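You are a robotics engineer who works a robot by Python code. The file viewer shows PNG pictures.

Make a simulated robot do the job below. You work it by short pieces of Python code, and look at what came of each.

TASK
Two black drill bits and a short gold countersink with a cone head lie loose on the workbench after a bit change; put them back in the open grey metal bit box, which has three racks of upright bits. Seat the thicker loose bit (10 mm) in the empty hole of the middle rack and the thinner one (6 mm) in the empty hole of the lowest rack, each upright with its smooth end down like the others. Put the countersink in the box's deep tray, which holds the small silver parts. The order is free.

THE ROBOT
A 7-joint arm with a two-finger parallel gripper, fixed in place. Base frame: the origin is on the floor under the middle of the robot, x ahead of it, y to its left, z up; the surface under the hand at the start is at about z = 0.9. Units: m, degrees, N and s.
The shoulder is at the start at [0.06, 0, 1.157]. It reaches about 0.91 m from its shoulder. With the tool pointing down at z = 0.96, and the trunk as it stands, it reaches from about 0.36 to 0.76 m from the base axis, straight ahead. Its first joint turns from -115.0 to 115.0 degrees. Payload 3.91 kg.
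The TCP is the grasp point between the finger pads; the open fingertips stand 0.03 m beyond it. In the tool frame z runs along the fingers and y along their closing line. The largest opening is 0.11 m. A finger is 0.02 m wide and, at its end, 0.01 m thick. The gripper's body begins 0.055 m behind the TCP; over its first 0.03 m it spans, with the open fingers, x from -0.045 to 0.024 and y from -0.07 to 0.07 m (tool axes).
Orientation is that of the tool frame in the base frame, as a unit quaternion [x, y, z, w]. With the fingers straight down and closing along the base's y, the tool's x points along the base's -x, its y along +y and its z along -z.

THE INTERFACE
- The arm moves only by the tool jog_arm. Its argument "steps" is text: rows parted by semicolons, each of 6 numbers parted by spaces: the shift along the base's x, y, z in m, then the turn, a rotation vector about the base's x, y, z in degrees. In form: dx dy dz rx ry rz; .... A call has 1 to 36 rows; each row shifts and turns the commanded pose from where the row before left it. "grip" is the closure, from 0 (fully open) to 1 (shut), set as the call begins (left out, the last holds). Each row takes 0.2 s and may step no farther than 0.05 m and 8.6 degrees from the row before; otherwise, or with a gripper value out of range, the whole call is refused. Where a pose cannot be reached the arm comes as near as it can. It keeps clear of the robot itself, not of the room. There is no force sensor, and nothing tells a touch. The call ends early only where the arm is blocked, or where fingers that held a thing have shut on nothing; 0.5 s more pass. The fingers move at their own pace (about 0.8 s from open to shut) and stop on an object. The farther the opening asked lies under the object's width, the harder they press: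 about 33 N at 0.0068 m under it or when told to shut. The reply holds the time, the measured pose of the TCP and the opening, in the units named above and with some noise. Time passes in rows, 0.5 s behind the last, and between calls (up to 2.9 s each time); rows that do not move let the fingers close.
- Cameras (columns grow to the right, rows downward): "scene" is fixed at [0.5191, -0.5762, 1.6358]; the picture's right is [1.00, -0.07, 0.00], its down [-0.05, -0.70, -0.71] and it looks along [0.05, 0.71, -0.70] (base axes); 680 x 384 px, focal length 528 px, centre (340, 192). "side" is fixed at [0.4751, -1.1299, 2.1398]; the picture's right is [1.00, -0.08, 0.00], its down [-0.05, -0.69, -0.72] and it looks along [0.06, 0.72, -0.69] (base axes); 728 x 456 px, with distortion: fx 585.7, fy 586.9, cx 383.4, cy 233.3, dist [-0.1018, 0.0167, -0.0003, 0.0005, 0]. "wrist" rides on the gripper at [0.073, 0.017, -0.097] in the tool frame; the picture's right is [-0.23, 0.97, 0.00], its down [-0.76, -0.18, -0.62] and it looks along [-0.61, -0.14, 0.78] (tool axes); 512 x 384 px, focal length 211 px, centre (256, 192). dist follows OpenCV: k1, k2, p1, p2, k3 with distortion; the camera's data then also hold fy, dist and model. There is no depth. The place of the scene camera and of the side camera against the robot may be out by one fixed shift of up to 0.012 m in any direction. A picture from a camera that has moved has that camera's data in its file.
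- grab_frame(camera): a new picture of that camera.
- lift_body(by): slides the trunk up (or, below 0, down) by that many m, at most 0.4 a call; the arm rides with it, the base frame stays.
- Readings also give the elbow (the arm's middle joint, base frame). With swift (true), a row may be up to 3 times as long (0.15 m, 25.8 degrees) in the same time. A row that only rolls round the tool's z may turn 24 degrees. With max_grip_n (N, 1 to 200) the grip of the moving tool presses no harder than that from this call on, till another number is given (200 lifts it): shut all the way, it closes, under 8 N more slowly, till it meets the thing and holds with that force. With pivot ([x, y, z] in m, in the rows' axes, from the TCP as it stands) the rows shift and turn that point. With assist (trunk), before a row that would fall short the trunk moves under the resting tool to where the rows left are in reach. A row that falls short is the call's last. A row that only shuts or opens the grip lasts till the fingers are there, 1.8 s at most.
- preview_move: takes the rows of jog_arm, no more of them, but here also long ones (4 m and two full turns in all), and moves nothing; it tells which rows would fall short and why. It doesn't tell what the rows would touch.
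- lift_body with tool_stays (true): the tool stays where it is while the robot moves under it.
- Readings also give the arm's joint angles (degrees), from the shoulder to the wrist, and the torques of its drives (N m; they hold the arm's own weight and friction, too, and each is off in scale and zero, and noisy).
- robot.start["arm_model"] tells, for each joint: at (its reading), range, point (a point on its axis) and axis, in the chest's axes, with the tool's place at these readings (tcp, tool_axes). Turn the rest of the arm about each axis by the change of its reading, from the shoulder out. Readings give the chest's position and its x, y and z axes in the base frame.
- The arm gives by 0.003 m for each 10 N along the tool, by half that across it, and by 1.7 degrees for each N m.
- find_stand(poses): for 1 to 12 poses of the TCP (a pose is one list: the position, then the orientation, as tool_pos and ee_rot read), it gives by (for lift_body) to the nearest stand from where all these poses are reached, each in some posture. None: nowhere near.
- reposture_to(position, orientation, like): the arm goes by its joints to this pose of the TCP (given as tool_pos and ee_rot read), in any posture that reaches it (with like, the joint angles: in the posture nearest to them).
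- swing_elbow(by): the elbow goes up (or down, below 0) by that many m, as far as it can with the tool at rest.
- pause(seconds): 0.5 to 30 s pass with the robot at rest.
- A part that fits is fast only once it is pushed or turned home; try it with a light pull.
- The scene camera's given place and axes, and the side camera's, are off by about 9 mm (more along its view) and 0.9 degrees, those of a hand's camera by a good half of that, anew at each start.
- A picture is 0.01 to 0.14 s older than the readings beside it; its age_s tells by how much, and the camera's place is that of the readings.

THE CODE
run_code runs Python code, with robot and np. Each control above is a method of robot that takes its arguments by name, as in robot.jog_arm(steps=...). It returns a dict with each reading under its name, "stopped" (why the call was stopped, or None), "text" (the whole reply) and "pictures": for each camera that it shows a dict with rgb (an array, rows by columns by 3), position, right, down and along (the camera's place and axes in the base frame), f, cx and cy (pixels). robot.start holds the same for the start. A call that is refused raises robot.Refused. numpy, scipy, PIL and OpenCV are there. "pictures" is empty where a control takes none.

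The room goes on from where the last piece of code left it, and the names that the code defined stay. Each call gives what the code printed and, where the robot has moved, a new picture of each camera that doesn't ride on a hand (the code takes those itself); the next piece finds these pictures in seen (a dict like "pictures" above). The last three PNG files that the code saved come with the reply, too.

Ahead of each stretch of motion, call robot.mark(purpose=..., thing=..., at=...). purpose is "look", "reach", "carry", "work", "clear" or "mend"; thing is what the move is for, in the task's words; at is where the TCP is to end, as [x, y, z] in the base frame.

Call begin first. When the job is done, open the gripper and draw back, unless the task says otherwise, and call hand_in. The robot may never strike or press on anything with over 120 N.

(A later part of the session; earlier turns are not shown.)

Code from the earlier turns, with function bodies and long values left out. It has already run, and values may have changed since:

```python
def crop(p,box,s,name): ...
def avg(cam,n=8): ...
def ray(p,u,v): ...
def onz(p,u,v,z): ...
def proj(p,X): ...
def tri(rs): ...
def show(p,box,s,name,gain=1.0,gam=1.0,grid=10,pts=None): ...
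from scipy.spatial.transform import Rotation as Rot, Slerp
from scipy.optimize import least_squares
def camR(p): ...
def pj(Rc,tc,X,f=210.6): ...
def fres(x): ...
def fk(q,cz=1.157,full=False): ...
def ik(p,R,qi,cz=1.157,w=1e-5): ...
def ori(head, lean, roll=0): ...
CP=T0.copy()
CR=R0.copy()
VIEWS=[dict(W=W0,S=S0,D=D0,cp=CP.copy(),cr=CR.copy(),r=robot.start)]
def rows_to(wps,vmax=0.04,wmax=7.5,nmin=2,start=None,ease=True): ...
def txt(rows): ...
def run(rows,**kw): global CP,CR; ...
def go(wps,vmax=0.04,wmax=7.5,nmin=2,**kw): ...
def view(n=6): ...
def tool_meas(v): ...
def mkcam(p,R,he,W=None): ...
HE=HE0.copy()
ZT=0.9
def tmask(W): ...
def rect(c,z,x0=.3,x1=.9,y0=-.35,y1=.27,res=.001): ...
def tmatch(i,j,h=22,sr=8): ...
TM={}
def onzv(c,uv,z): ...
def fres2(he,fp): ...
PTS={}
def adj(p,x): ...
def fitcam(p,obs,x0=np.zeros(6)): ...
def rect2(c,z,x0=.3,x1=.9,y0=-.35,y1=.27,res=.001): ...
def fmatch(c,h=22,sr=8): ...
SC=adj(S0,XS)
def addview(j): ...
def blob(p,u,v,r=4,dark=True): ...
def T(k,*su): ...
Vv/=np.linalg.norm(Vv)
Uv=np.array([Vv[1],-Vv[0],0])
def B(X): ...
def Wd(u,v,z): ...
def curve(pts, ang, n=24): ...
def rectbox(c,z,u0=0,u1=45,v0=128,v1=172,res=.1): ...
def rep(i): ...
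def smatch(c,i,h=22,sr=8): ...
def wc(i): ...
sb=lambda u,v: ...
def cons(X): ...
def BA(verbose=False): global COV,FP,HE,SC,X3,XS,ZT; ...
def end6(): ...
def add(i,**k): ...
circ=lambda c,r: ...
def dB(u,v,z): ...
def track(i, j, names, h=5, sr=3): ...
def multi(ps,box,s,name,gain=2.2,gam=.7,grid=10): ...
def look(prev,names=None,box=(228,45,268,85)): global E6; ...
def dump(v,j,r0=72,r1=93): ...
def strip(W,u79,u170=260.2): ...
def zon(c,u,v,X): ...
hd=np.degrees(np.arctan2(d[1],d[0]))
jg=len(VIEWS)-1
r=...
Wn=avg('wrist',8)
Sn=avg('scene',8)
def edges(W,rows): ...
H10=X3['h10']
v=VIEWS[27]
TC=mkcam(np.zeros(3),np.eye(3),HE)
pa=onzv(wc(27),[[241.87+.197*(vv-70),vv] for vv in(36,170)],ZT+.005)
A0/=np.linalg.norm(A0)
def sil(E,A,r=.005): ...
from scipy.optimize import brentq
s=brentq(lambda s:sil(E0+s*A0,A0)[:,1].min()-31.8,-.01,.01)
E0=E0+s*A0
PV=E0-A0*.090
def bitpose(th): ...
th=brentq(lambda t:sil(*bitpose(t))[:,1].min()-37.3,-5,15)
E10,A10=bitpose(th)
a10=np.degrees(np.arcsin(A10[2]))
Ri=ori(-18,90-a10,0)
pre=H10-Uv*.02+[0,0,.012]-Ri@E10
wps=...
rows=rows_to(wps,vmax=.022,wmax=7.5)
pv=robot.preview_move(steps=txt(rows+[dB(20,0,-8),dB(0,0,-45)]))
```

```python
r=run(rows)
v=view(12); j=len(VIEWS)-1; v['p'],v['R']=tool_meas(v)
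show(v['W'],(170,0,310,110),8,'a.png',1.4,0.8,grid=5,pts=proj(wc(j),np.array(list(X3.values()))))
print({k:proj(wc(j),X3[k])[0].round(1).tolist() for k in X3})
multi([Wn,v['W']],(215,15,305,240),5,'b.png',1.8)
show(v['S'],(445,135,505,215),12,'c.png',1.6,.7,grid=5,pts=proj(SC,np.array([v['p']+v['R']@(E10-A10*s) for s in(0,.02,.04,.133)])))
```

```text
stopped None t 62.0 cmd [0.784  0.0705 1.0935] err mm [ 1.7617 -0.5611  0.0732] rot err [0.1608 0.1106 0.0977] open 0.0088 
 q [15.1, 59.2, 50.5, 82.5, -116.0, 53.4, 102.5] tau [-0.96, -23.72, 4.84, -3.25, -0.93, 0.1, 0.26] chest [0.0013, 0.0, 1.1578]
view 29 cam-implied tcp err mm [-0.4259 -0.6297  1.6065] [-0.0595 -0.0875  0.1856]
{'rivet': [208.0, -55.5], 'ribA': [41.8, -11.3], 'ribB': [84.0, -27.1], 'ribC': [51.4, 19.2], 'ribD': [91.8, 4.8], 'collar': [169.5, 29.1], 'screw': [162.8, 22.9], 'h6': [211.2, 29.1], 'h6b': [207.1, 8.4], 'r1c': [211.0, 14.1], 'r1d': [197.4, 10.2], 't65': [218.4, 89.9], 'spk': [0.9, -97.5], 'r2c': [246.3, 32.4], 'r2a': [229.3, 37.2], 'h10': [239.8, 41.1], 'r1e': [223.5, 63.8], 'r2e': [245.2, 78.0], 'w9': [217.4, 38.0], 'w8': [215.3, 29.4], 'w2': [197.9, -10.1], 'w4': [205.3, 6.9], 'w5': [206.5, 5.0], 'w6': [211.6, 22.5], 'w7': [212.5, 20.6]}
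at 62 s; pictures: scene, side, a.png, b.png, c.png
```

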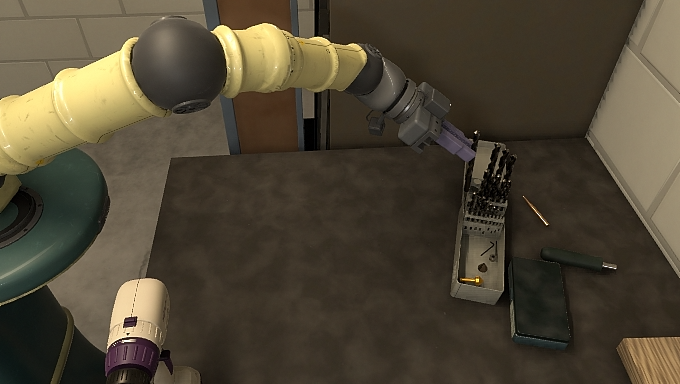

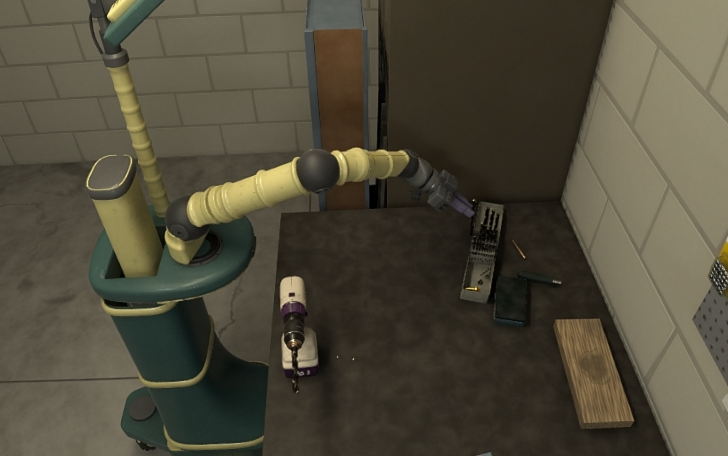

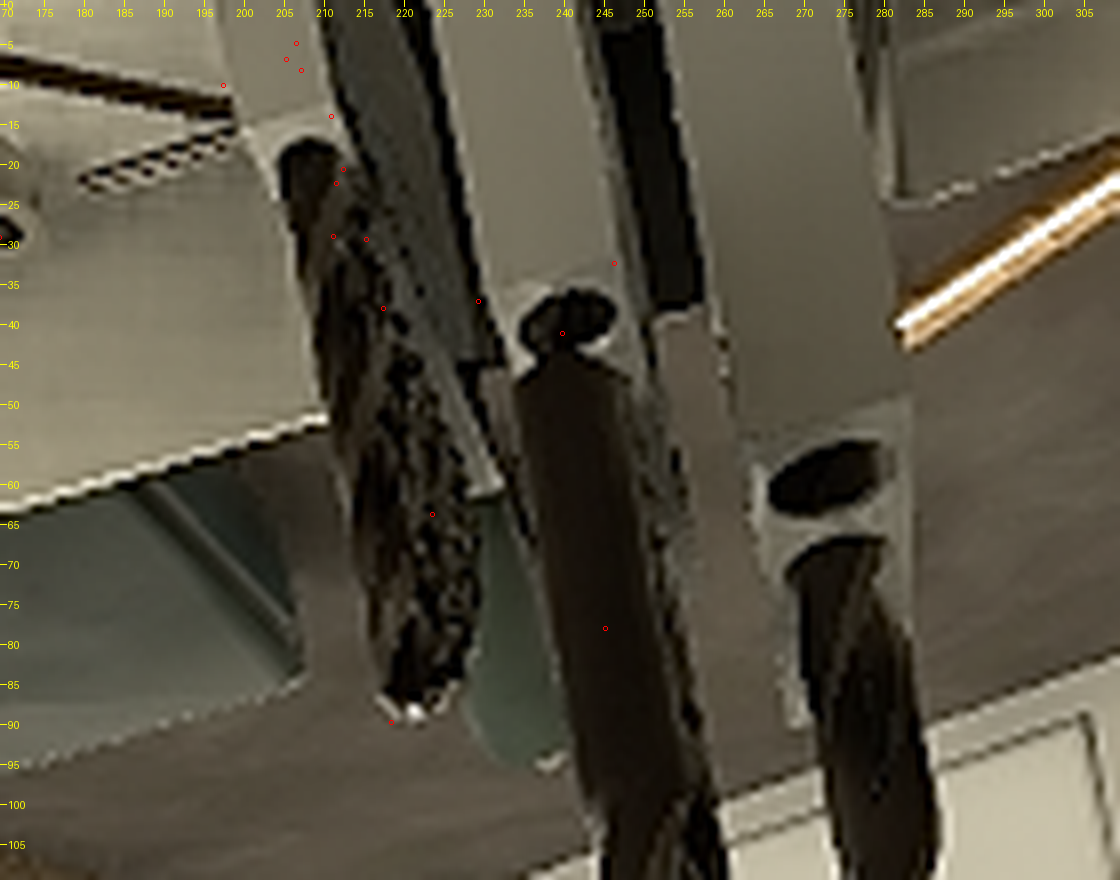

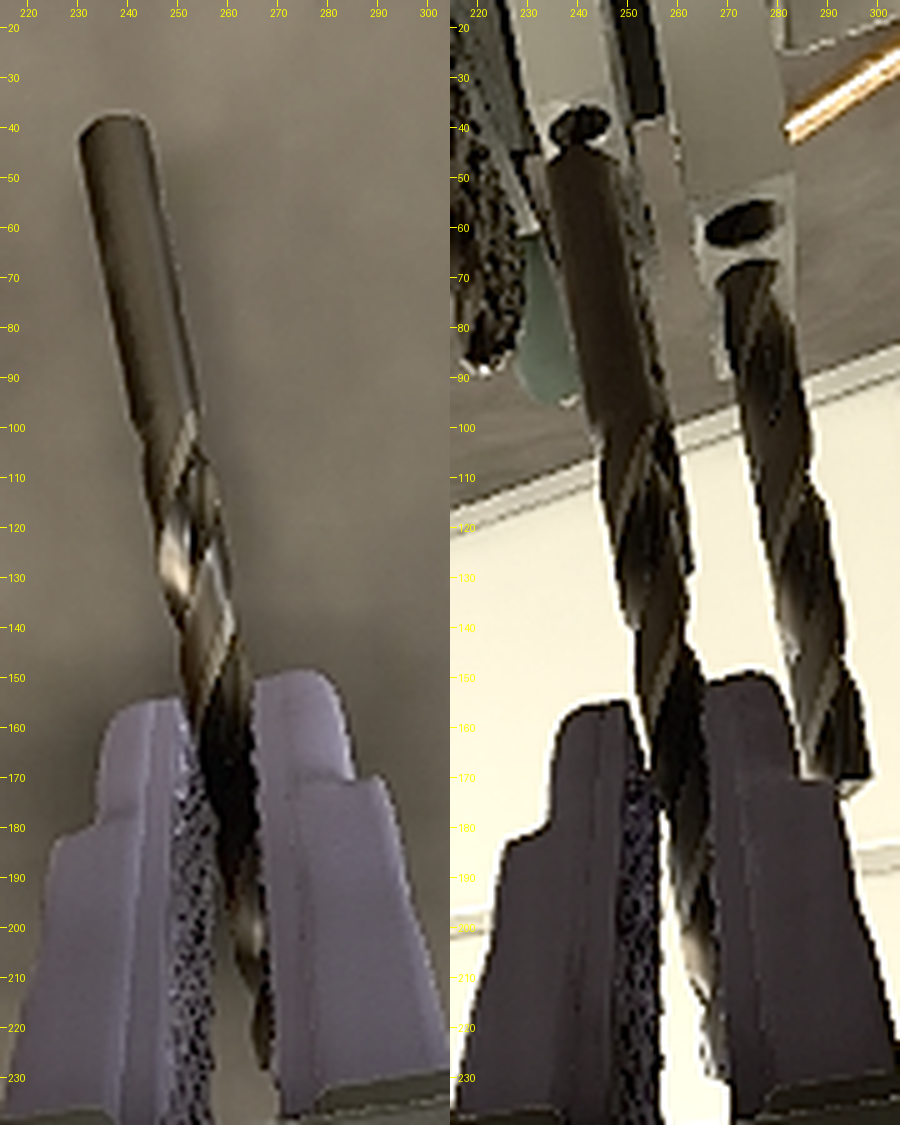

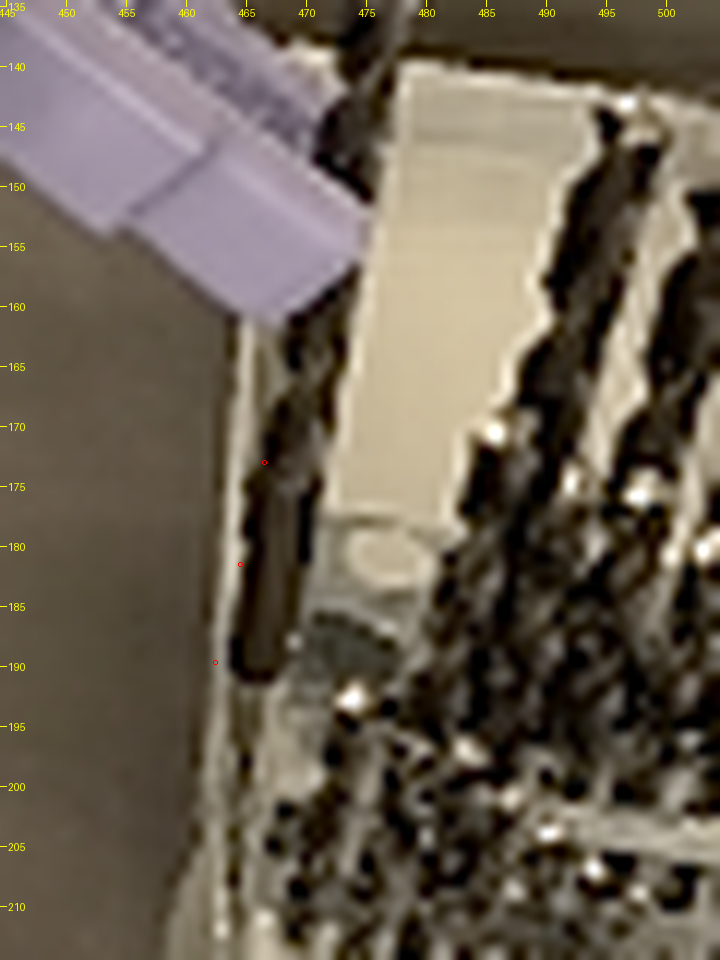

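```python
show(v['W'],(30,0,240,75),6,'a.png',1.6,0.8,grid=5)
show(v['W'],(222,20,290,75),16,'b.png',3.0,0.9,grid=5)
show(v['S'],(455,122,490,198),15,'c.png',2,.7,grid=5)
print('   ',np.arange(230,256)-200)
for vv in list(range(34,52))+[55,60,65,70]: print(vv,v['W']['rgbf'].mean(2)[vv,230:256].round(0).clip(0,99).astype(int))
```

```text
[30 31 32 33 34 35 36 37 38 39 40 41 42 43 44 45 46 47 48 49 50 51 52 53 54 55]
34 [70 65 63 57 61 58 56 62 65 66 58 54 53 57 58 53 52 56 31 30 18  1  5  5  5  6]
35 [57 67 61 54 64 79 82 77 71 51 56 63 66 68 63 60 54 59 29 30 26  1  5  5  5  6]
36 [52 78 67 74 74 81 84 99 94 48 48  0 17 14 23 62 62 61 37 31 31  0  5  5  6  6]
37 [ 0 78 67 69 71 72 87 66  0  4  0  0  0  0  1  0 36 67 45 26 31  8  5  4  4  4]
38 [ 2 63 75 67 74 91 56  0  3 11  0  2  4  1  7  2  0 51 53 34 29 15  0  0  0  0]
39 [ 4 43 84 75 86 41  2  2  9  9  0  2  4  1  5  2  0 50 55 33 17 14 28 59 71 67]
40 [ 8  0 84 83 81  0 10  8 10  5  1  2  2  0  2  0 26 56 56 48  6 29 66 42 33 39]
41 [11  4 59 90 68  0 17 17  8  1  1  1  2  0  0  1 64 53 46 58  0 25 46 39 42 42]
42 [11 13  0 96 70  0  9  7  8  1  1  0  0  0 39 99 70 50 47 54 14 11 49 42 43 43]
43 [12 15  1 75 96 45  0  7 16  1  1  0 39 74 91 82 41 42 42 53 31  6 54 44 43 43]
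44 [ 8 17  1 49 89 99 63  0  2  5  5  4  0 32 39 49 50 46 52 52 39  0 46 44 45 43]
45 [ 0  6  0 23 93 99 86  0  5  5  5  5  4  2  0 16 49 54 50 49 55  0 44 44 43 43]
46 [32 32 48 36 88 60  0  2  6  5  5  5  5  6  6  6  4 27 46 50 49 14 36 44 42 43]
47 [46 42 39 39 32  1  3  5  6  5  5  5  5  6  7  8 15 15  9 51 46 16 35 43 43 43]
48 [36 37 38 38 10  7  6  5  6  6  6  5  5  6  7  9 13 23 25 46 45 28 26 39 43 42]
49 [35 41 36 40 13  9  6  6  7  6  5  6  6  5  5  8 11 24 20 45 35 34 24 34 42 41]
50 [ 6 41 32 39 16  9  7  6  7  6  6  6  5  6  6  8  9 27 16 30 30 23 32 30 39 39]
51 [ 0 42 29 39 20  9  6  6  6  6  6  6  6  6  6  9  9 22 15 23 22 19 26 30 41 39]
55 [44  2 23 21 33 12  9  8  6  6  7  6  6  6  6  6  9 11 18 10  9 24 20 34 38 41]
60 [57 80 95  5  9 26 15 11  8  5  6  6  6  6  6  5  5  6  7 23  7 21 24 22 20 20]
65 [19 13 12 20 22  0 25 11  9  7  7  6  6  6  6  5  5  4  5  6 26 14 30 30 28 26]
70 [28 23 21 19 20 27 25 28 11 10  7  7  7  6  5  5  5  4  6  6 11 25 12 43 42 40]
at 62 s; pictures: a.png, b.png, c.png
```

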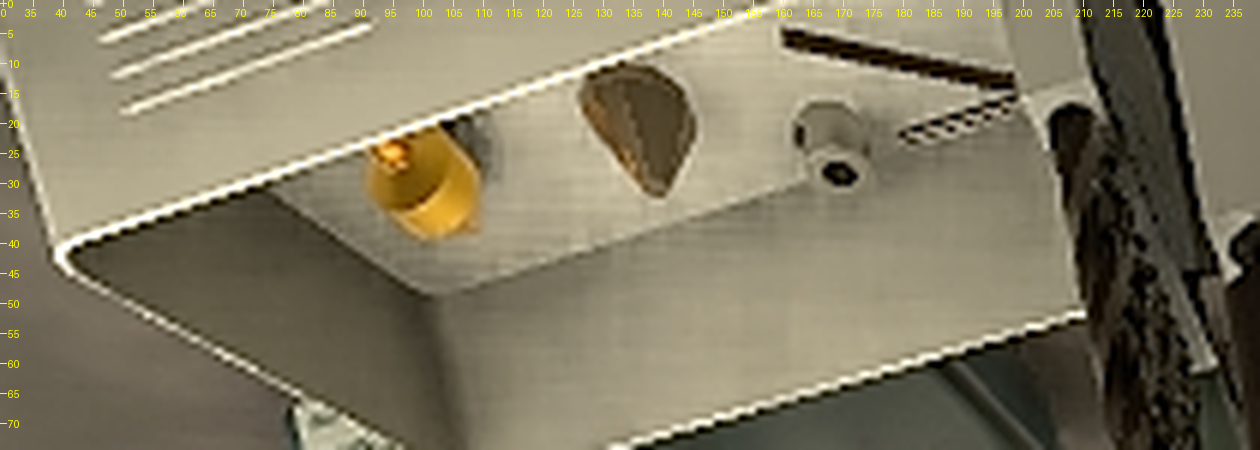

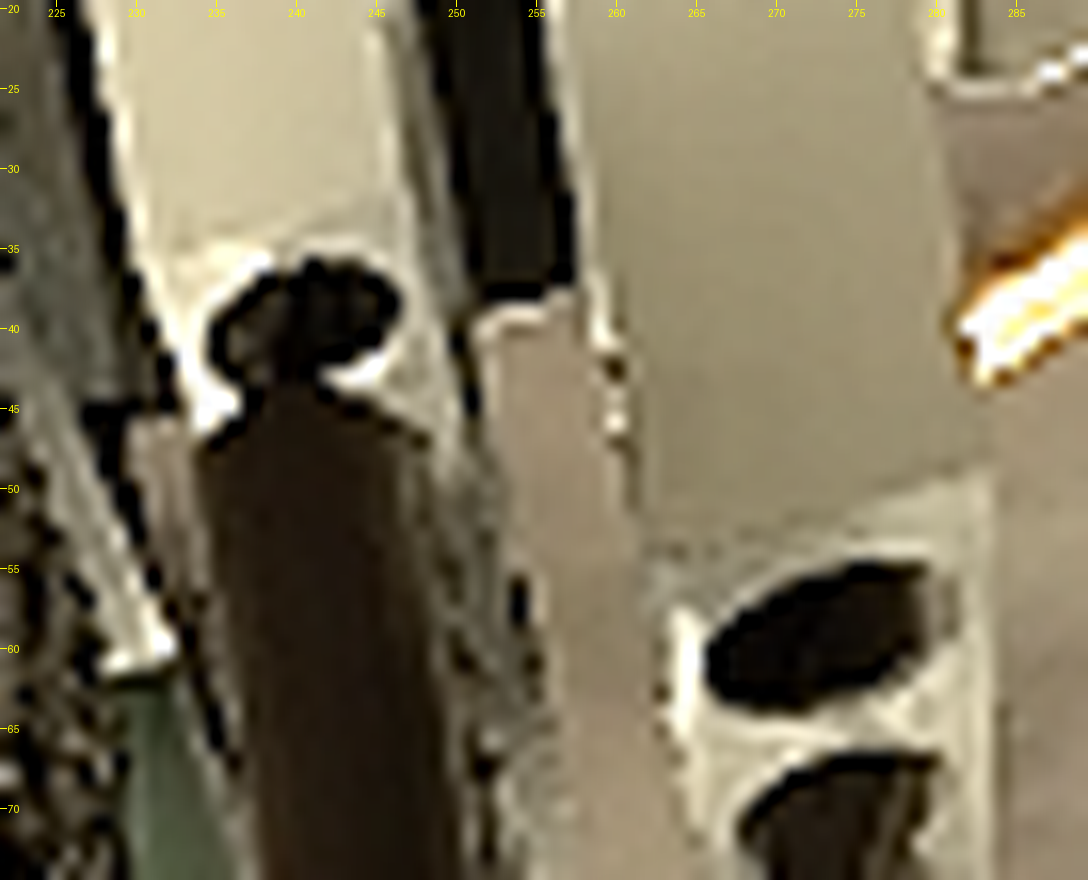

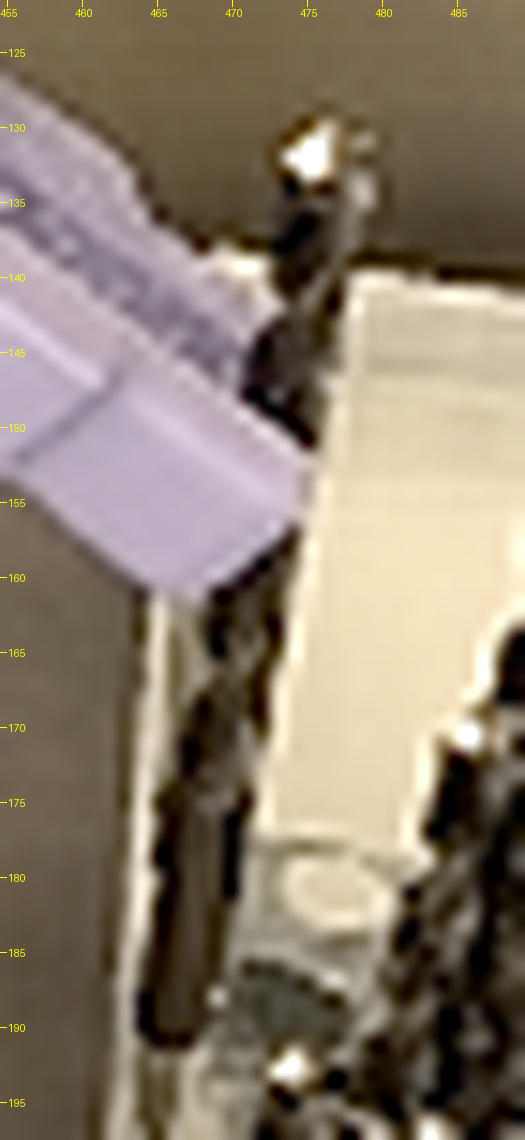

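```python
add(29,h10=(240.3,39.6),r2a=(230,35.8),r2c=(247,31.2),r1c=(211.2,12.7),ribC=(49.5,18.3),ribD=(91.3,3.7),collar=(169.4,28.3),screw=(162.6,21.8),h13=(273.3,59.2),r3c=(283.5,49),t65=(220.8,88.5))
add(15,h13=(280.6,57.9),r3c=(294.5,53)); add(-1,h13=(477,180.8))
PTS.pop('t65')
BA(); v=VIEWS[29]; print((v['p']-v['cp'])*1e3)
for k in PTS:
    for o in PTS[k]:
        if o[0]==29 or k in('h13','r3c'): print(k,o[0],B(X3[k])[0],(proj(wc(o[0]),X3[k])[0]-o[1:]).round(1))
def ldist(c,P0,P1,uv):
    a,b=proj(c,np.array([P0,P1])); d=(b-a)/np.linalg.norm(b-a); e=np.array(uv)-a; return d[0]*e[:,1]-d[1]*e[:,0]
def bp(x):
    Rr=Rot.from_euler('y',-x[0],degrees=True).as_matrix(); A=Rr@A0+[0,np.radians(x[1]),0]; A/=np.linalg.norm(A); return PV+x[2:5]/1e3+.09*A,A
def fitbit(j,sp,wp,vmin=None):
    v=VIEWS[j]
    def f(x):
        E,A=bp(x); P0=v['p']+v['R']@E;P1=v['p']+v['R']@(E-.1*A)
        return np.r_[ldist(SC,P0,P1,sp)/.3,ldist(wc(j),P0,P1,wp)/.3,x[2:5]/[.6,.2,.6],0 if vmin is None else (sil(E,A)[:,1].min()-vmin)/.8]
    r=least_squares(f,[8,0,0,0,0]); E,A=bp(r.x); print(r.x,r.fun.round(1),'end',B(v['p']+v['R']@E),'axis UV deg',np.degrees((v['R']@A)@np.c_[Uv,Vv])); return E,A
E10,A10=fitbit(29,[(466.0,189),(467.0,183),(467.9,177),(471.0,162),(473.9,145),(476.3,134)],[(240.25,50),(242.1,60),(243.9,70),(249.5,100)],43.6)
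H10=X3['h10']
a=CR@A10; Ri=Rot.from_rotvec(np.cross(a,[0,0,-1])).as_matrix()@CR; print(np.degrees(np.cross(a,[0,0,-1])),B(H10))
# finger corners at the pose with the end on the plate
p=H10-Ri@E10; print(B(np.array([p+Ri@[x,y,z] for x,y,z in[(-.01,0,.03),(.01,-.016,.03),(.01,-.022,.01),(.01,.016,.03)]])))
```

```text
HE [ 0.3629 -0.2137  0.0186] [ 2.4218 -2.3661 -1.6901] ZT 0.8997 cost 524.0547698742552 5151
[ 1.0884 -0.8114  0.5737]
ribC 29 [ 1.7 16.4 30.6] [ 0.4 -0. ]
ribD 29 [ 1.9 54.1 30.3] [-0.2 -0.1]
collar 29 [64.3 86.9 16.7] [-0.1 -0. ]
screw 29 [59.7 83.1 12.4] [-0.   0.1]
r1c 29 [  6.4 144.2  60.2] [0. 0.]
r2c 29 [  6.6 167.6  79.9] [ 0.  -0.1]
r2a 29 [  6.5 154.7  79.7] [-0.   0.1]
h10 29 [ 13.8 161.1  80. ] [0.1 0.3]
h13 29 [ 17.  183.1  98.7] [0.1 0.1]
h13 15 [ 17.  183.1  98.7] [-0.1 -0.1]
h13 -1 [ 17.  183.1  98.7] [-0.1  0. ]
r3c 29 [  6.4 190.8  98.9] [-0.3 -0.2]
r3c 15 [  6.4 190.8  98.9] [0.1 0.4]
[ 6.6546  0.3578 -1.0995  0.0479  0.2114] [ 0.2 -0.1 -0.8  0.4 -0.3  0.9  0.3  0.1  0.  -0.8 -1.8  0.2  0.4 -1.2] end [[ -0.4 160.8  93.9]] axis UV deg [2.6702 0.4363]
[0.4451 2.6229 0.    ] [[ 13.8 161.1  80. ]]
[[ 18.5 161.2 171.6]
 [  6.6 145.  155.6]
 [ -9.5 139.1 167.6]
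 [  6.5 177.  155.4]]
at 62 s; pictures: none, as the robot has not moved
```

```python
err=(v['p']+v['R']@E10)-(CP+CR@E10); print(err*1e3)
r=go([(H10+[0,0,.0035]-Uv*.0003-err*.7-Ri@E10,Ri)],vmax=.008)
v=view(12); j=30; LM2=['r2a','r2c','r1c','ribC','ribD','collar','screw','h13','r3c']; track(29,30,LM2); BA(); print((v['p']-v['cp'])*1e3)
def rep10(j):
    v=VIEWS[j]; E=v['p']+v['R']@E10; print('end',B(E),'hole',B(X3['h10']),'axis',np.degrees((v['R']@A10)@np.c_[Uv,Vv]))
    ax=np.array([X3['h10']+[0,0,z]+s*Vv*.005 for z in(0,.005,.01,.015,.02,.025) for s in(-1,0,1)])
    show(v['W'],(220,25,265,80),18,'a.png',3,.9,grid=5,pts=proj(wc(j),ax))
    ax=np.array([X3['h10']+[0,0,z]+s*(Uv*.99-Vv*.14)*.005 for z in(0,.01,.02,.03,.04,.05,.06,.11,.12,.13) for s in(-1,1)])
    show(v['S'],(460,128,498,204),15,'c.png',2,.7,grid=5,pts=proj(SC,ax))
rep10(30)
print('  ',np.arange(230,256)-200)
for vv in list(range(37,54))+[55,60,65,70]: print(vv,v['W']['rgbf'].mean(2)[vv,230:256].round(0).clip(0,99).astype(int))
```

```text
[ 1.1962 -0.6989  0.595 ]
stopped None t 64.0 cmd [0.8023 0.0654 1.0845] err mm [-1.8699 -2.9299 -1.016 ] rot err [-0.1747 -0.1956  0.0855] open 0.0088 
 q [14.2, 61.4, 50.1, 76.9, -111.6, 51.8, 96.0] tau [-1.15, -24.44, 4.96, -4.05, -0.79, 0.04, 0.22] chest [0.0009, 0.0001, 1.1578]
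view 30 cam-implied tcp err mm [-2.1341 -2.5329  1.0399] [-0.1087 -0.0541  0.1324]
lost r2a
lost ribD
lost r3c
HE [ 0.3602 -0.2109  0.0146] [ 2.414  -2.3755 -1.6678] ZT 0.8997 cost 526.9310712177745 5169
[-1.978  -2.2704 -0.0569]
end [[ 11.6 158.3  83.1]] hole [[ 13.8 161.2  80. ]] axis [ 0.1531 -0.1872]
   [30 31 32 33 34 35 36 37 38 39 40 41 42 43 44 45 46 47 48 49 50 51 52 53 54 55]
37 [14  0 46 67 59 60 59 61 60 62 61 62 62 68 71 68 68 66 69 52 65 84 17 25  7  1]
38 [15  0 21 68 61 62 63 65 56 50 49 61 69 77 71 76 65 68 71 53 64 75 38 32 15  0]
39 [30  0 19 76 56 53 47 39 52 47 53 50 78 95 78 77 74 71 74 57 65 73 33 29 18  0]
40 [36  0  0 42 44 40 38 38 41 54 59 43 24  0  0  0  0  0 24 69 65 62 39 37 24  0]
41 [39  0  2 26 51 39 39 45 48 52 26  0  2  4  0  1  0  0  1  0 11 72 41 31 30  0]
42 [39 11  3 14 56 45 44 42 59  0  0  3  6  8  1  3  0  1  4  1  0 62 38 32 32  0]
43 [41 20  4  2 44 44 43 47 51 34  0  2  6  0  1  2  1  0  3  2  0 38 26 29 36  6]
44 [42 30  3 11 30 47 42 45 22 18  2  6  7  8  0  1  0  0  2  0 22 40 35 27 36 13]
45 [31 34  2  6  3 51 55  0  1  3  5  6  6  6 11 12  2  0  0  0 68 34 31 28 35 18]
46 [19 51  7  7 12 16  1  3  6  5  5  6  6  6  8 10 17  0  0  9 41 15 22 17 30 28]
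47 [23 44 19 15  9  5  5  5  6  6  5  6  5  6  8  9 16 10 15 21  9 15 17 14 24 23]
48 [18 35 27 18  9  7  6  6  6  5  5  6  5  6  7  8 12 15 10  5 13 18 14 15 16 15]
49 [21 28 33 16  8  7  7  5  6  5  5  6  6  6  5  7 11 19  1 13 15 17 14 12 22 13]
50 [23 25 37 23 10  7  7  6  5  5  6  6  5  5  6  7  8 21  3 18 16 15 12 11  5 14]
51 [18 13 10 22 12  7  7  6  5  6  6  5  5  6  6  7  7 16  9  0  0 10 13  8  5 24]
52 [ 0  8  3 39 13  7  7  6  6  5  5  6  6  6  6  7  8 15 11  0  1  1 16  8  5 17]
53 [ 1  9  4 37 18  7  7  6  6  6  5  5  5  6  6  6  7 14  7  0  1  0 26  6  5 22]
55 [23  1  4 24 26  9  7  7  6  6  6  6  6  6  5  5  7  9 22  0  1  1 16  5  7  2]
60 [30 30 34  0 15 16  9  7  6  6  6  6  6  6  6  5  7  7 11 20  7  9  8  7 13 15]
65 [18 42 42 45 56 27 13  6  6  6  6  5  6  6  6  6  5  7  9 14 17  5  0  9 23 25]
70 [37 23 15  9  9  9 17 13  4  6  6  6  6  5  6  5  6  5  7  8 13 14  2 12  8  4]
at 64 s; pictures: scene, side, a.png, c.png
```

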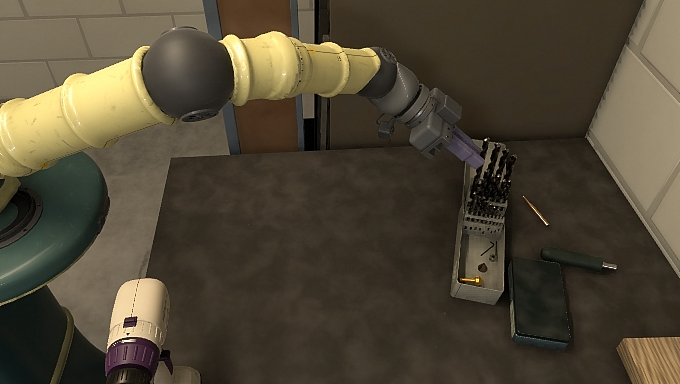

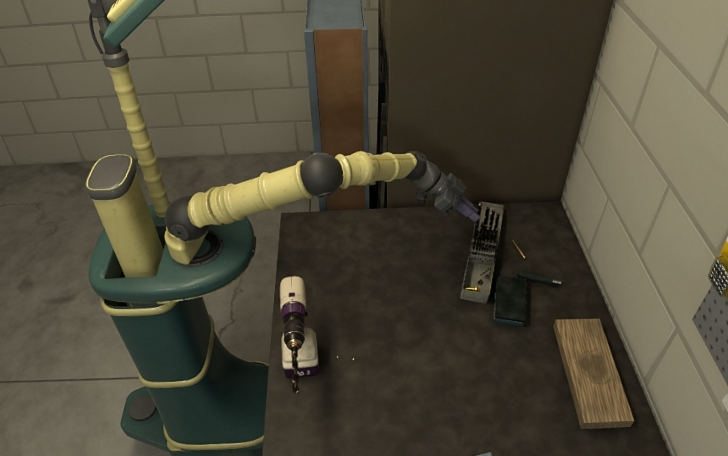

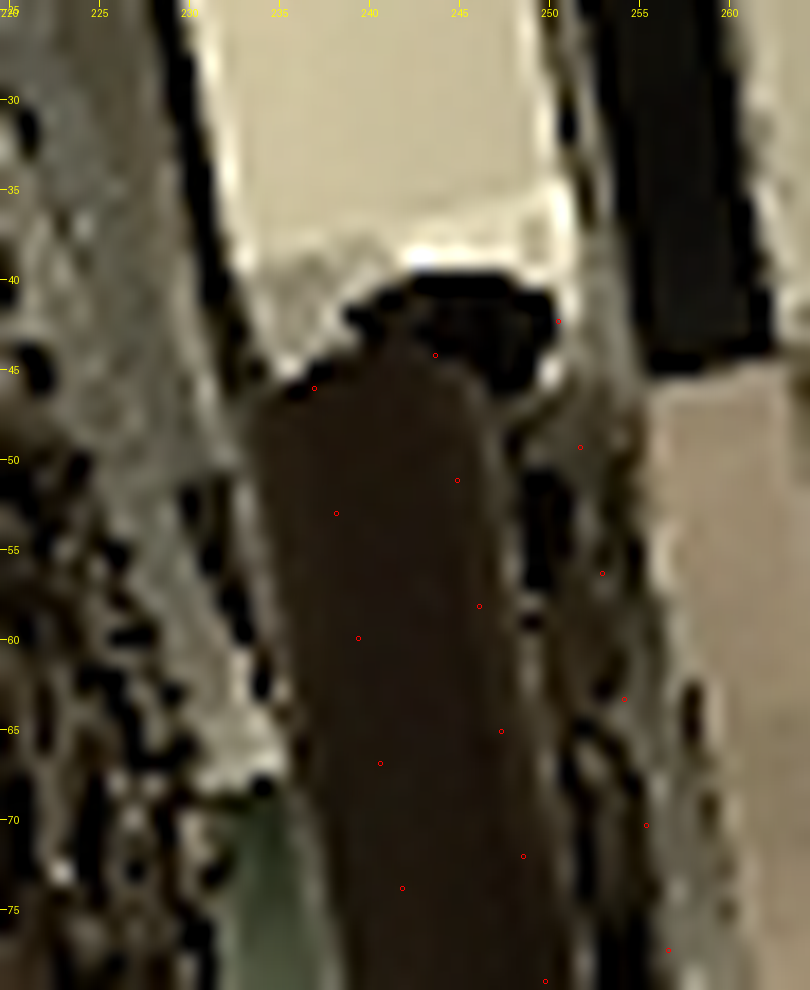

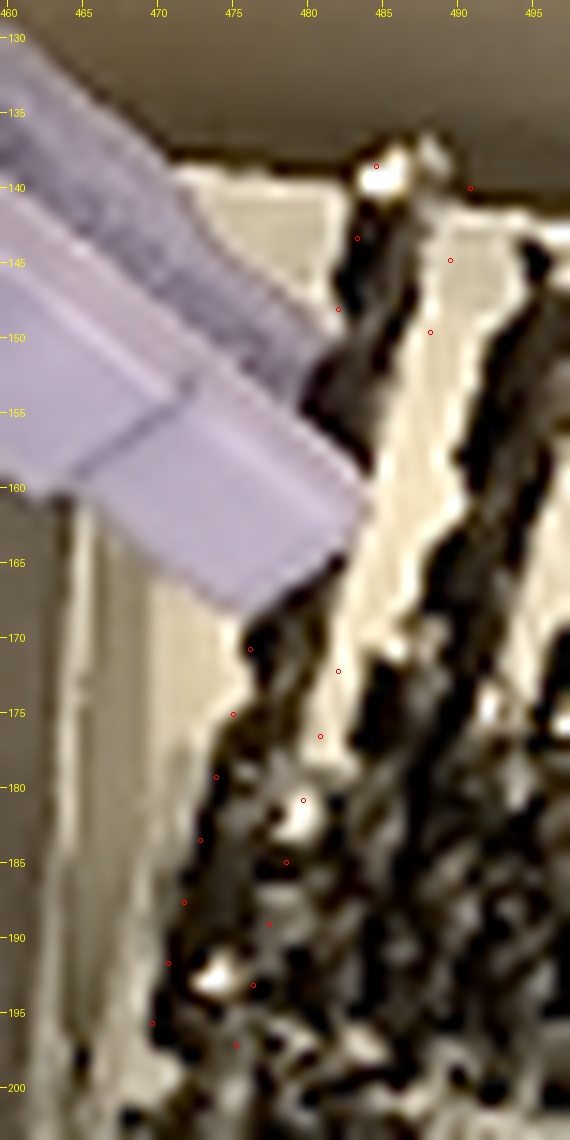

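```python
add(30,h10=(244.2,43.4),r2a=(233,39.5),r2c=(250.8,34.5)); BA(); v=VIEWS[30]; print((v['p']-v['cp'])*1e3,proj(wc(30),X3['h10']))
print('   ',np.arange(466,484)-400)
for vv in range(169,200): print(vv,v['S']['rgbf'].mean(2)[vv,466:484].round(0).clip(0,99).astype(int))
Eb,Ab=fitbit(30,[(485.3,144.5),(482.6,155),(478.5,171),(476.3,179.5),(474.6,186),(472.1,196)],[(240.1,50),(241.95,60),(243.7,70),(249.5,100)],43.6)
print(B(v['p']+v['R']@E10),B(X3['h10']))
for k in PTS:
    for o in PTS[k]:
        if o[0]==30 or k=='h10': print(k,o[0],(proj(wc(o[0]),X3[k])[0]-o[1:]).round(1),end='; ')
```

```text
HE [ 0.3605 -0.2111  0.0144] [ 2.4114 -2.3758 -1.6628] ZT 0.8997 cost 530.0242946772513 5175
[-2.0252 -2.3715  0.012 ] [[243.9788  43.9598]]
    [66 67 68 69 70 71 72 73 74 75 76 77 78 79 80 81 82 83]
169 [40 47 48 49 84 88 89 97 99 99 46  6  5 14  6 10 99 99]
170 [40 49 50 52 83 87 87 93 97 99  6  0  2 20  8  7 99 99]
171 [42 46 50 51 85 87 87 93 97 97  4  0  9 17 16 15 99 99]
172 [43 49 49 52 85 87 88 90 94 99 58  0 11 32 12 52 99 99]
173 [44 49 50 51 83 87 87 90 92 99 86  2 30 26  7 90 99 99]
174 [46 49 50 52 84 86 86 87 99 99 75 12 21  7 42 99 96 92]
175 [46 50 50 52 84 86 87 90 99 66 13  3  9  7 51 99 96 61]
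176 [47 50 50 52 83 88 89 99 55  8  5  5 10  5 56 94 99 28]
177 [46 50 50 52 83 78 75 99 28  5  3  5 11 17 83 94 99  5]
178 [47 50 50 52 77 60 56 74  9  8  3  5 47 33 89 99 99 59]
179 [49 50 52 53 75 58 62 67  1 11 50 21 49 48 39 40 58 68]
180 [49 50 52 51 72 60 65 52  0  4  5 30 48 55 62 31 35 22]
181 [49 50 49 60 64 60 69 23  0 18 27 32 29 94 99 34  0 22]
182 [48 49 49 51 67 62 76  1 10 34 40 26  4 99 99 46  4 23]
183 [48 48 48 50 73 55 62  0  4 22 18  4 58 99 75 17  0 12]
184 [46 47 46 54 60 49 39  0  5 12  9  8  5 14 19  2  0 10]
185 [45 46 43 62 50 43 19  1  6 12 12  1  4  3  6  5  3  1]
186 [44 45 41 69 31 23  0  2  7  9  9  0  2  1 19 29  6  1]
187 [41 40 40 76 27 24  6  3  7  8  5 37 58 55 22 10  1  1]
188 [40 37 46 69 33 25  4  3  6  7  3 18 38 39 28  4  5 26]
189 [39 38 56 52 34 12  4  5  6  7  1 20 25 38 41 17 26 32]
190 [36 37 59 61 37  1  4  4  2  3  7 24 32 46 24 14 21  9]
191 [34 35 65 60 47  1  4  0 30 20  1 23 23  0  1 19  6 11]
192 [29 40 63 84 48  1  1  8 99 48 29 28 26  1  0  4  8 25]
193 [26 52 68 86 25  0  5 99 99 71 21  0  5  0  1  5 19 27]
194 [24 51 76 86  2  2  0  6 27 22  3  0  5  0  2  3 12 17]
195 [23 65 71 70  1  2 18 11  0 37 31 24  9  9  0  1 23  0]
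196 [36 60 68 47  0  1  6 13 18 38 20 16 57 50 20  0 21 44]
197 [49 61 69 65  1  0  2  5 18 19 34  6  1 61 73 14 20 86]
198 [55 60 71 79 64 40  0  3 18 24 34 12 21 34  1 16 37 47]
199 [66 58 75 79 81 92 23 15 20 35 30  1 24  9 15 25 25  4]
[ 6.9963  0.216  -1.0811  0.0474  0.8297] [ 0.7  0.5  0.3  0.1 -0.1 -0.1  0.2  0.1  0.3 -1.  -1.8  0.2  1.4 -0.6] end [[ 12.6 158.   82.8]] axis UV deg [ 0.495  -0.3052]
[[ 11.6 158.2  83.1]] [[ 13.9 161.3  79.8]]
ribC 30 [-0.1  0.2]; collar 30 [-0.  0.]; screw 30 [0.1 0.1]; r1c 30 [ 0.2 -0.2]; r2c 30 [-0.1 -0.5]; r2c 30 [0.2 0. ]; r2a 30 [-0.3 -0.2]; h10 15 [0.3 0.1]; h10 5 [-0.2 -0.2]; h10 16 [ 0.1 -0.1]; h10 17 [ 0.1 -0.1]; h10 18 [-0.2  0.1]; h10 19 [-0.3 -0.1]; h10 21 [-0.5  0.1]; h10 22 [-0.1  0. ]; h10 23 [ 0.6 -0.3]; h10 24 [ 0.5 -0.4]; h10 29 [0.3 0.2]; h10 30 [-0.2  0.6]; h13 30 [0.1 0.1];
at 64 s; pictures: none, as the robot has not moved
```

```python
E10=.3*E10+.7*Eb; A10=.3*A10+.7*Ab; A10/=np.linalg.norm(A10)
PTS['r2c']=[o for n,o in enumerate(PTS['r2c']) if not(o[0]==30 and o[1]!=250.8)]
r=run([dB(.7,2.0,-.6),dB(.5,1.4,-.6)])
v=view(12); track(30,31,LM2); BA(); print((v['p']-v['cp'])*1e3); rep10(31)
print('  ',np.arange(228,254)-200)
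for vv in list(range(37,54)): print(vv,v['W']['rgbf'].mean(2)[vv,228:254].round(0).clip(0,99).astype(int))
print(proj(wc(31),X3['h10']),proj(TC,E10))
```

```text
stopped None t 64.7 cmd [0.8045 0.0683 1.0833] err mm [-1.4655 -0.1898  0.084 ] rot err [-0.1747 -0.1956  0.0855] open 0.0088 
 q [13.5, 62.0, 50.0, 75.6, -111.2, 51.8, 95.3] tau [-1.34, -23.86, 4.95, -4.09, -0.91, 0.05, 0.32] chest [0.0013, 0.0001, 1.1578]
view 31 cam-implied tcp err mm [-0.4446 -1.405   1.1105] [-0.1714 -0.1125  0.333 ]
lost r2a
lost r2c
HE [ 0.3615 -0.2113  0.0148] [ 2.4029 -2.3766 -1.6391] ZT 0.8997 cost 530.3460156116877 5189
[-0.7108 -0.03    0.9249]
end [[ 14.1 164.2  82.6]] hole [[ 13.8 161.2  79.9]] axis [ 0.4123 -0.2328]
   [28 29 30 31 32 33 34 35 36 37 38 39 40 41 42 43 44 45 46 47 48 49 50 51 52 53]
37 [62 62 61 61 61 61 63 64 66 59 54 49 42 45 33 12 10 29 29 20  0  2  3  3  2  0]
38 [62 61 61 61 61 57 55 54 43 45 46 46 46 51 43  7 17 19 31 29  0  3  2  2  2  0]
39 [62 62 65 63 66 57 56 51 48 45 50 51 45 47 51 18 16 17 28 37  0  1  2  3  2  0]
40 [62 55 65 62 73 74 65 60 67 61 59 58 51 47 47 27 15 16 30 33  8  0  3  3  3  0]
41 [66 61 56 74 87 52 42  2  0 14 19 62 64 53 37 34 10  9 28 31 17  0  3  3  3  0]
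42 [63 65 75 38  0  0  0  0  0  0  0  0  0 35 42 43  3 14 22 34 23  0  3  3  3  1]
43 [66 62 35  0  2  3  5  0  1  2  0  5  3  0 38 45 16 13  7 39 29  0  3  3  3  2]
44 [72 28 11  3  5  6  5  0  0  0  0  8  6  3 17 15 21  2 10 40 41  0  3  3  3  2]
45 [68  5 19 10  8  7  4  0 14  7  7  6  6  6  5  4  7 12  2 29 44  0  2  3  2  2]
46 [42  9 21 18 12  7  0 11  7  7  5  6  6  6  6  7  9 11  9 26 44 11  0  0  0  0]
47 [41  8 17 24 15  8 11  7  7  6  5  6  5  6  7  7  9  9 18 22 40 17  1 32 32 54]
48 [54  1 16 28 24  8 10  7  7  7  6  6  6  6  6  7  9  9 15 17 42 35 49 47 45 43]
49 [73 61  5 12 26 17  8  7  7  6  6  6  6  6  6  7  9  8 12 23 41 31 45 44 42 41]
50 [70 74 59 32  0 15  7  7  7  6  7  6  6  7  6  7  8  9 10 19 36 37 45 43 42 43]
51 [78 56 58 65 62 55  5  7  7  6  7  6  6  6  6  7  8  9  9 12 38 36 45 43 43 44]
52 [46 62 51 50 49 56  4  7  7  6  7  6  6  6  6  6  7  9  8  8 37 36 43 45 46 46]
53 [14 65 55 52 49 62  5  8  8  6  6  6  6  6  6  6  6 11  8  8 37 34 40 43 44 44]
[[235.0523  45.0948]] [[239.8798  48.0623]]
at 65 s; pictures: scene, side, a.png, c.png
```

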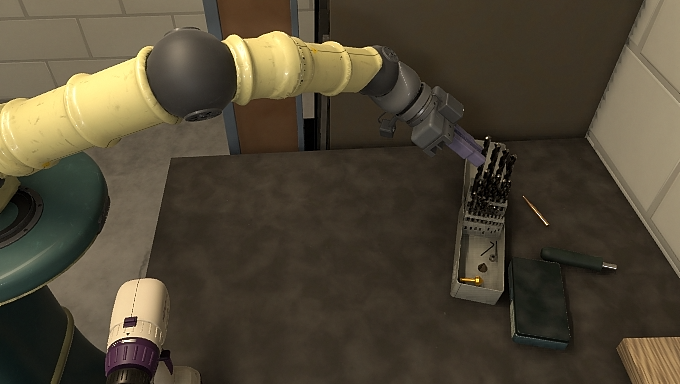

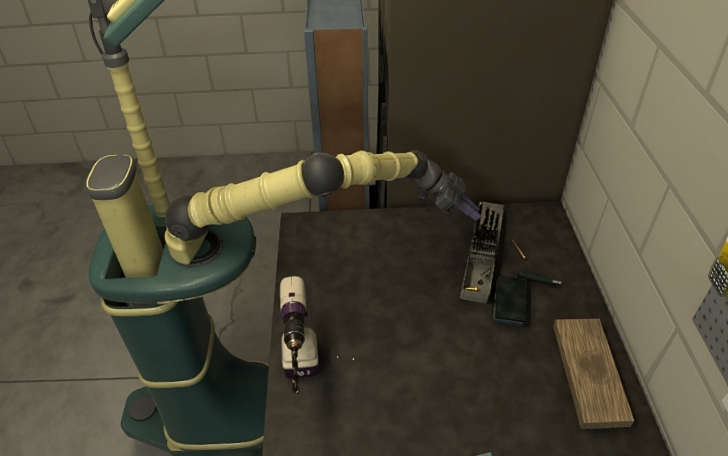

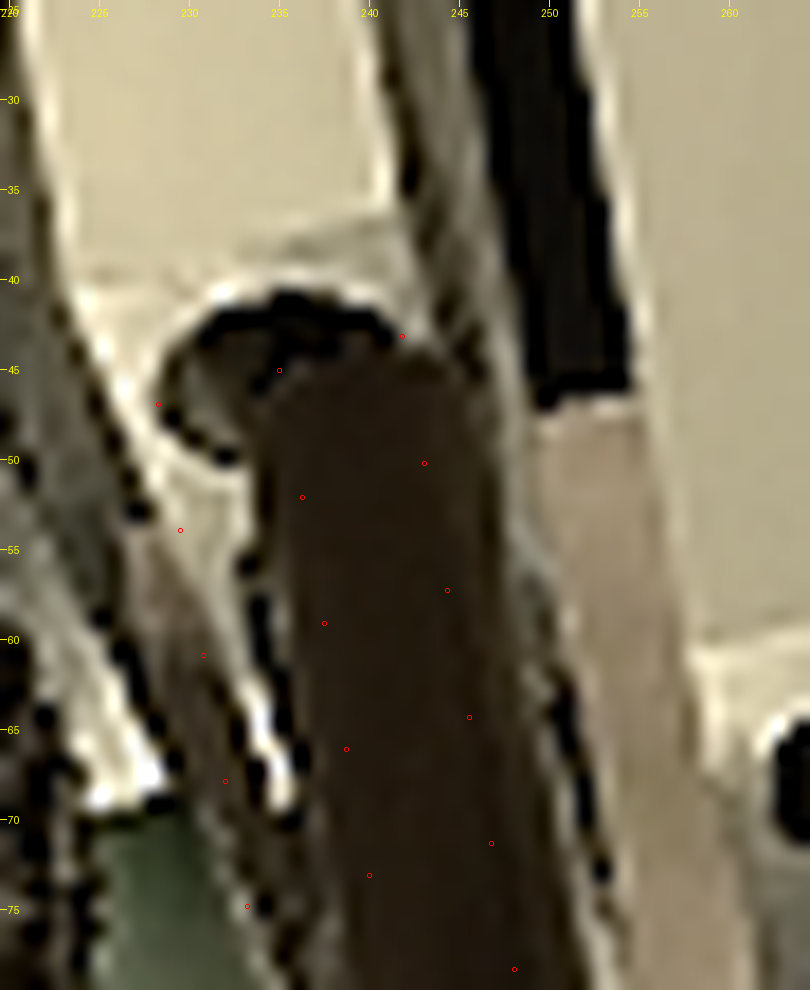

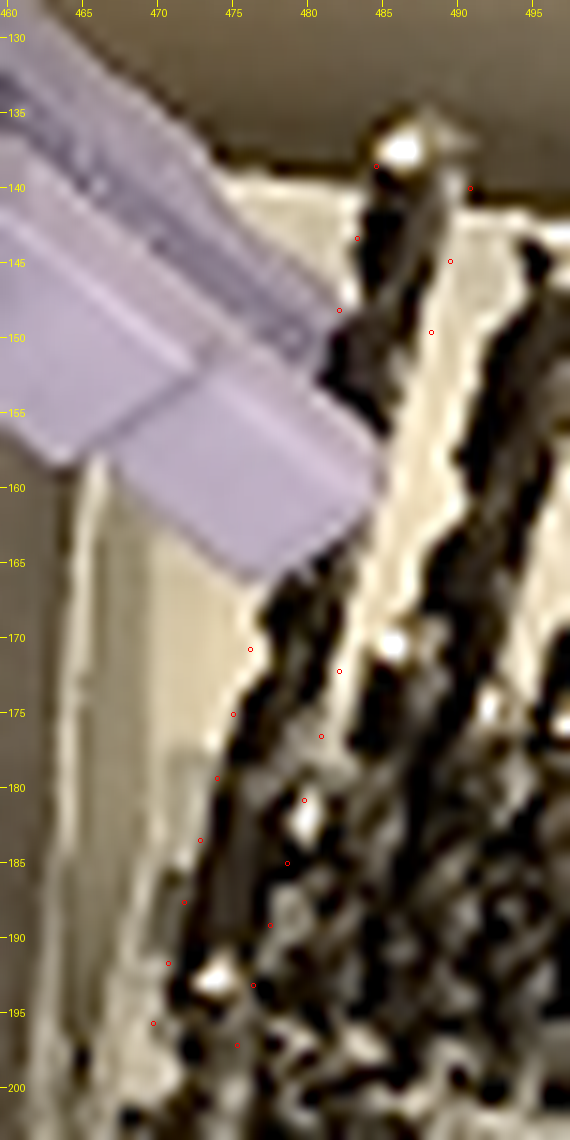

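```python
add(31,h10=(235.0,45.2))
r=run([dB(-.1,-1.0,-.5),dB(-.1,-.9,-.5)])
v=view(12); track(31,32,LM2); BA(); print((v['p']-v['cp'])*1e3); rep10(32)
print(proj(wc(32),X3['h10']),proj(TC,E10))
```

```text
stopped None t 66.0 cmd [0.8037 0.0665 1.0823] err mm [-0.7859 -0.5456 -0.316 ] rot err [-0.1747 -0.1956  0.0855] open 0.0088 
 q [13.7, 62.0, 49.8, 76.0, -111.5, 51.6, 95.8] tau [-1.12, -23.53, 5.08, -4.01, -0.76, 0.13, 0.15] chest [0.0012, 0.0001, 1.1578]
view 32 cam-implied tcp err mm [-1.0634 -1.5605  0.9104] [-0.2402 -0.1829  0.2286]
HE [ 0.3619 -0.2111  0.0164] [ 2.4079 -2.3773 -1.6578] ZT 0.8997 cost 532.3905742772874 5207
[-0.9504 -0.2988  0.1617]
end [[ 13.8 161.9  80.8]] hole [[ 13.8 161.1  80. ]] axis [ 0.4274 -0.2541]
[[238.5605  47.0998]] [[239.8798  48.0623]]
at 66 s; pictures: scene, side, a.png, c.png
```

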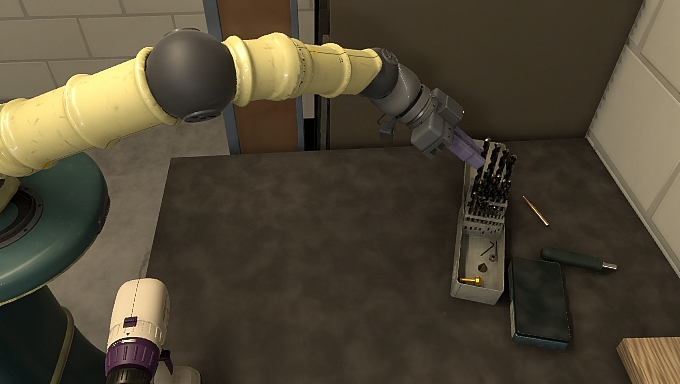

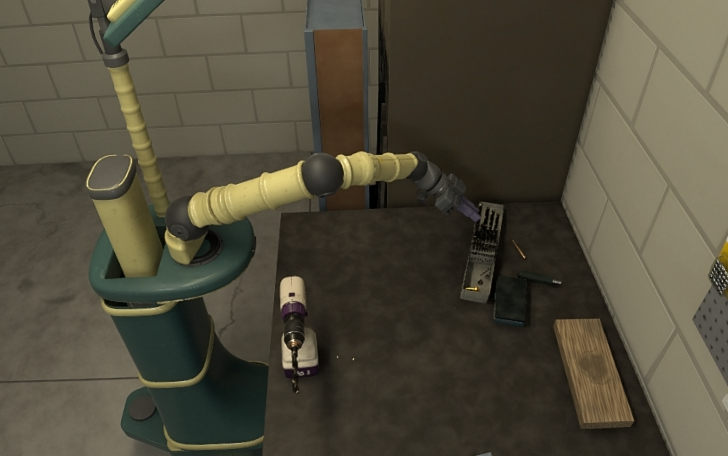

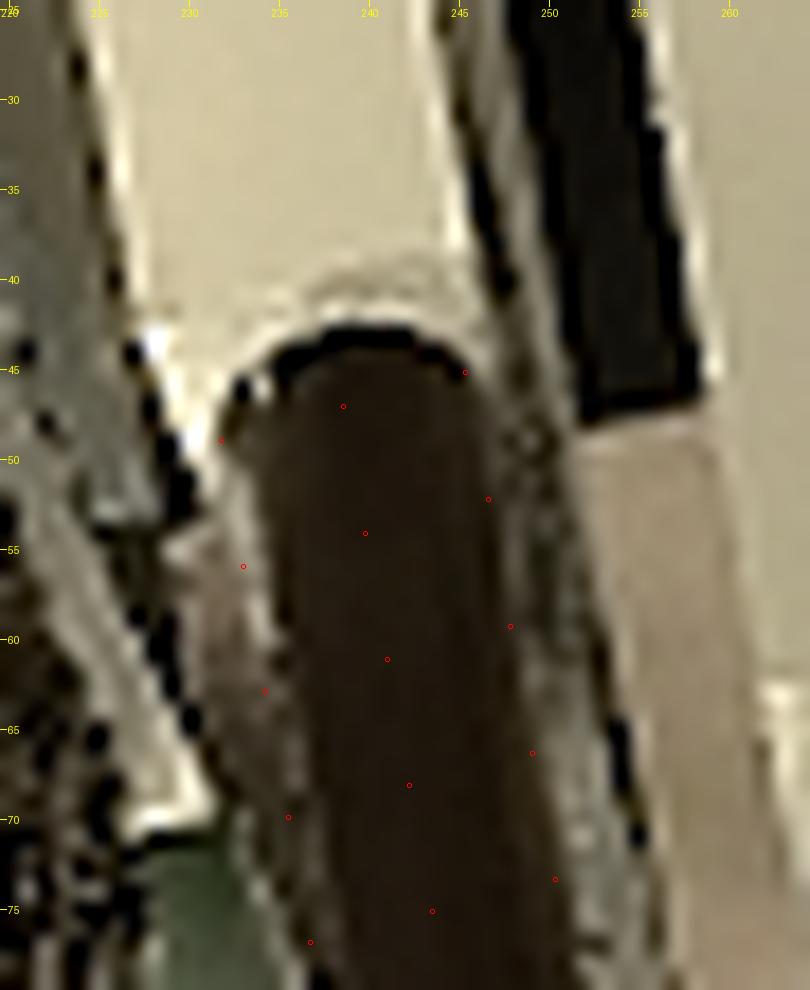

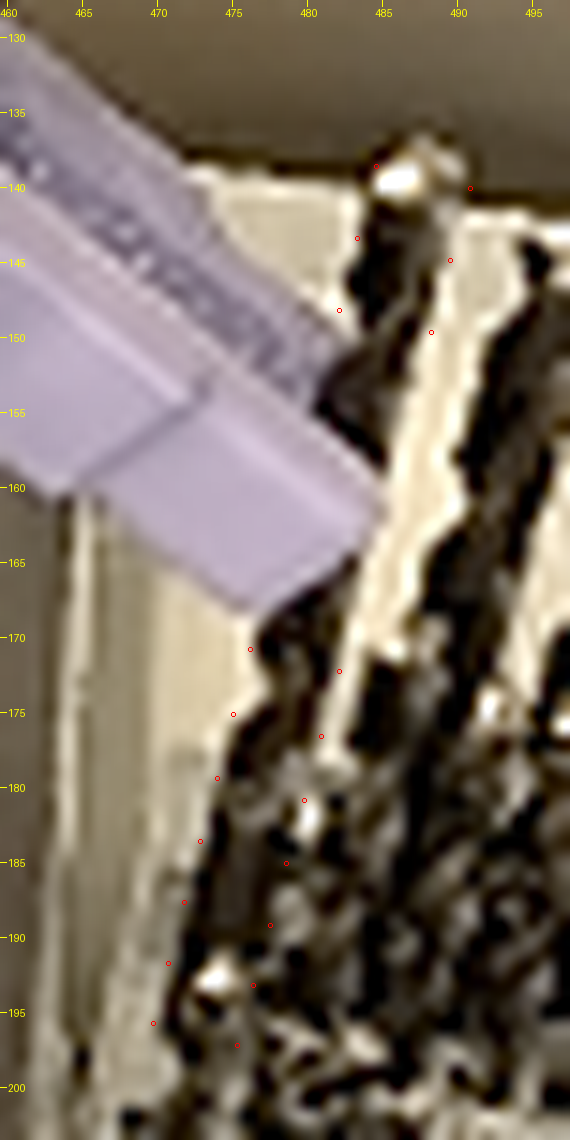

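```python
robot.mark(purpose='work',thing='thicker loose bit (10 mm)',at=(CP+[0,0,-.04]).tolist())
r=run([dB(-.1,-.6,-.3),dB(0,0,-2),dB(0,0,-3.5)])
v=view(12); track(32,33,LM2); BA(); print((v['p']-v['cp'])*1e3); rep10(33)
multi([VIEWS[32]['W'],v['W']],(215,15,305,240),5,'b.png',2.4)
```

```text
stopped None t 66.8 cmd [0.8034 0.066  1.0765] err mm [-0.8047 -0.8063  5.684 ] rot err [-0.2656 -0.4404  0.1876] open 0.0088 
 q [13.6, 62.0, 49.6, 76.3, -112.3, 51.6, 96.6] tau [-1.26, -18.65, 3.17, -2.01, 0.15, -0.28, 0.31] chest [-0.0014, 0.0007, 1.1556]
view 33 cam-implied tcp err mm [-0.7455 -0.1204  5.6412] [-0.2773 -0.5445  0.2796]
HE [ 0.3618 -0.211   0.0156] [ 2.3952 -2.3792 -1.622 ] ZT 0.8997 cost 534.1432418747721 5223
[-0.6911 -0.023   4.9385]
end [[ 14.3 161.7  79.9]] hole [[ 13.8 161.1  80. ]] axis [ 0.6895 -0.2147]
at 67 s; pictures: scene, side, a.png, c.png, b.png
```

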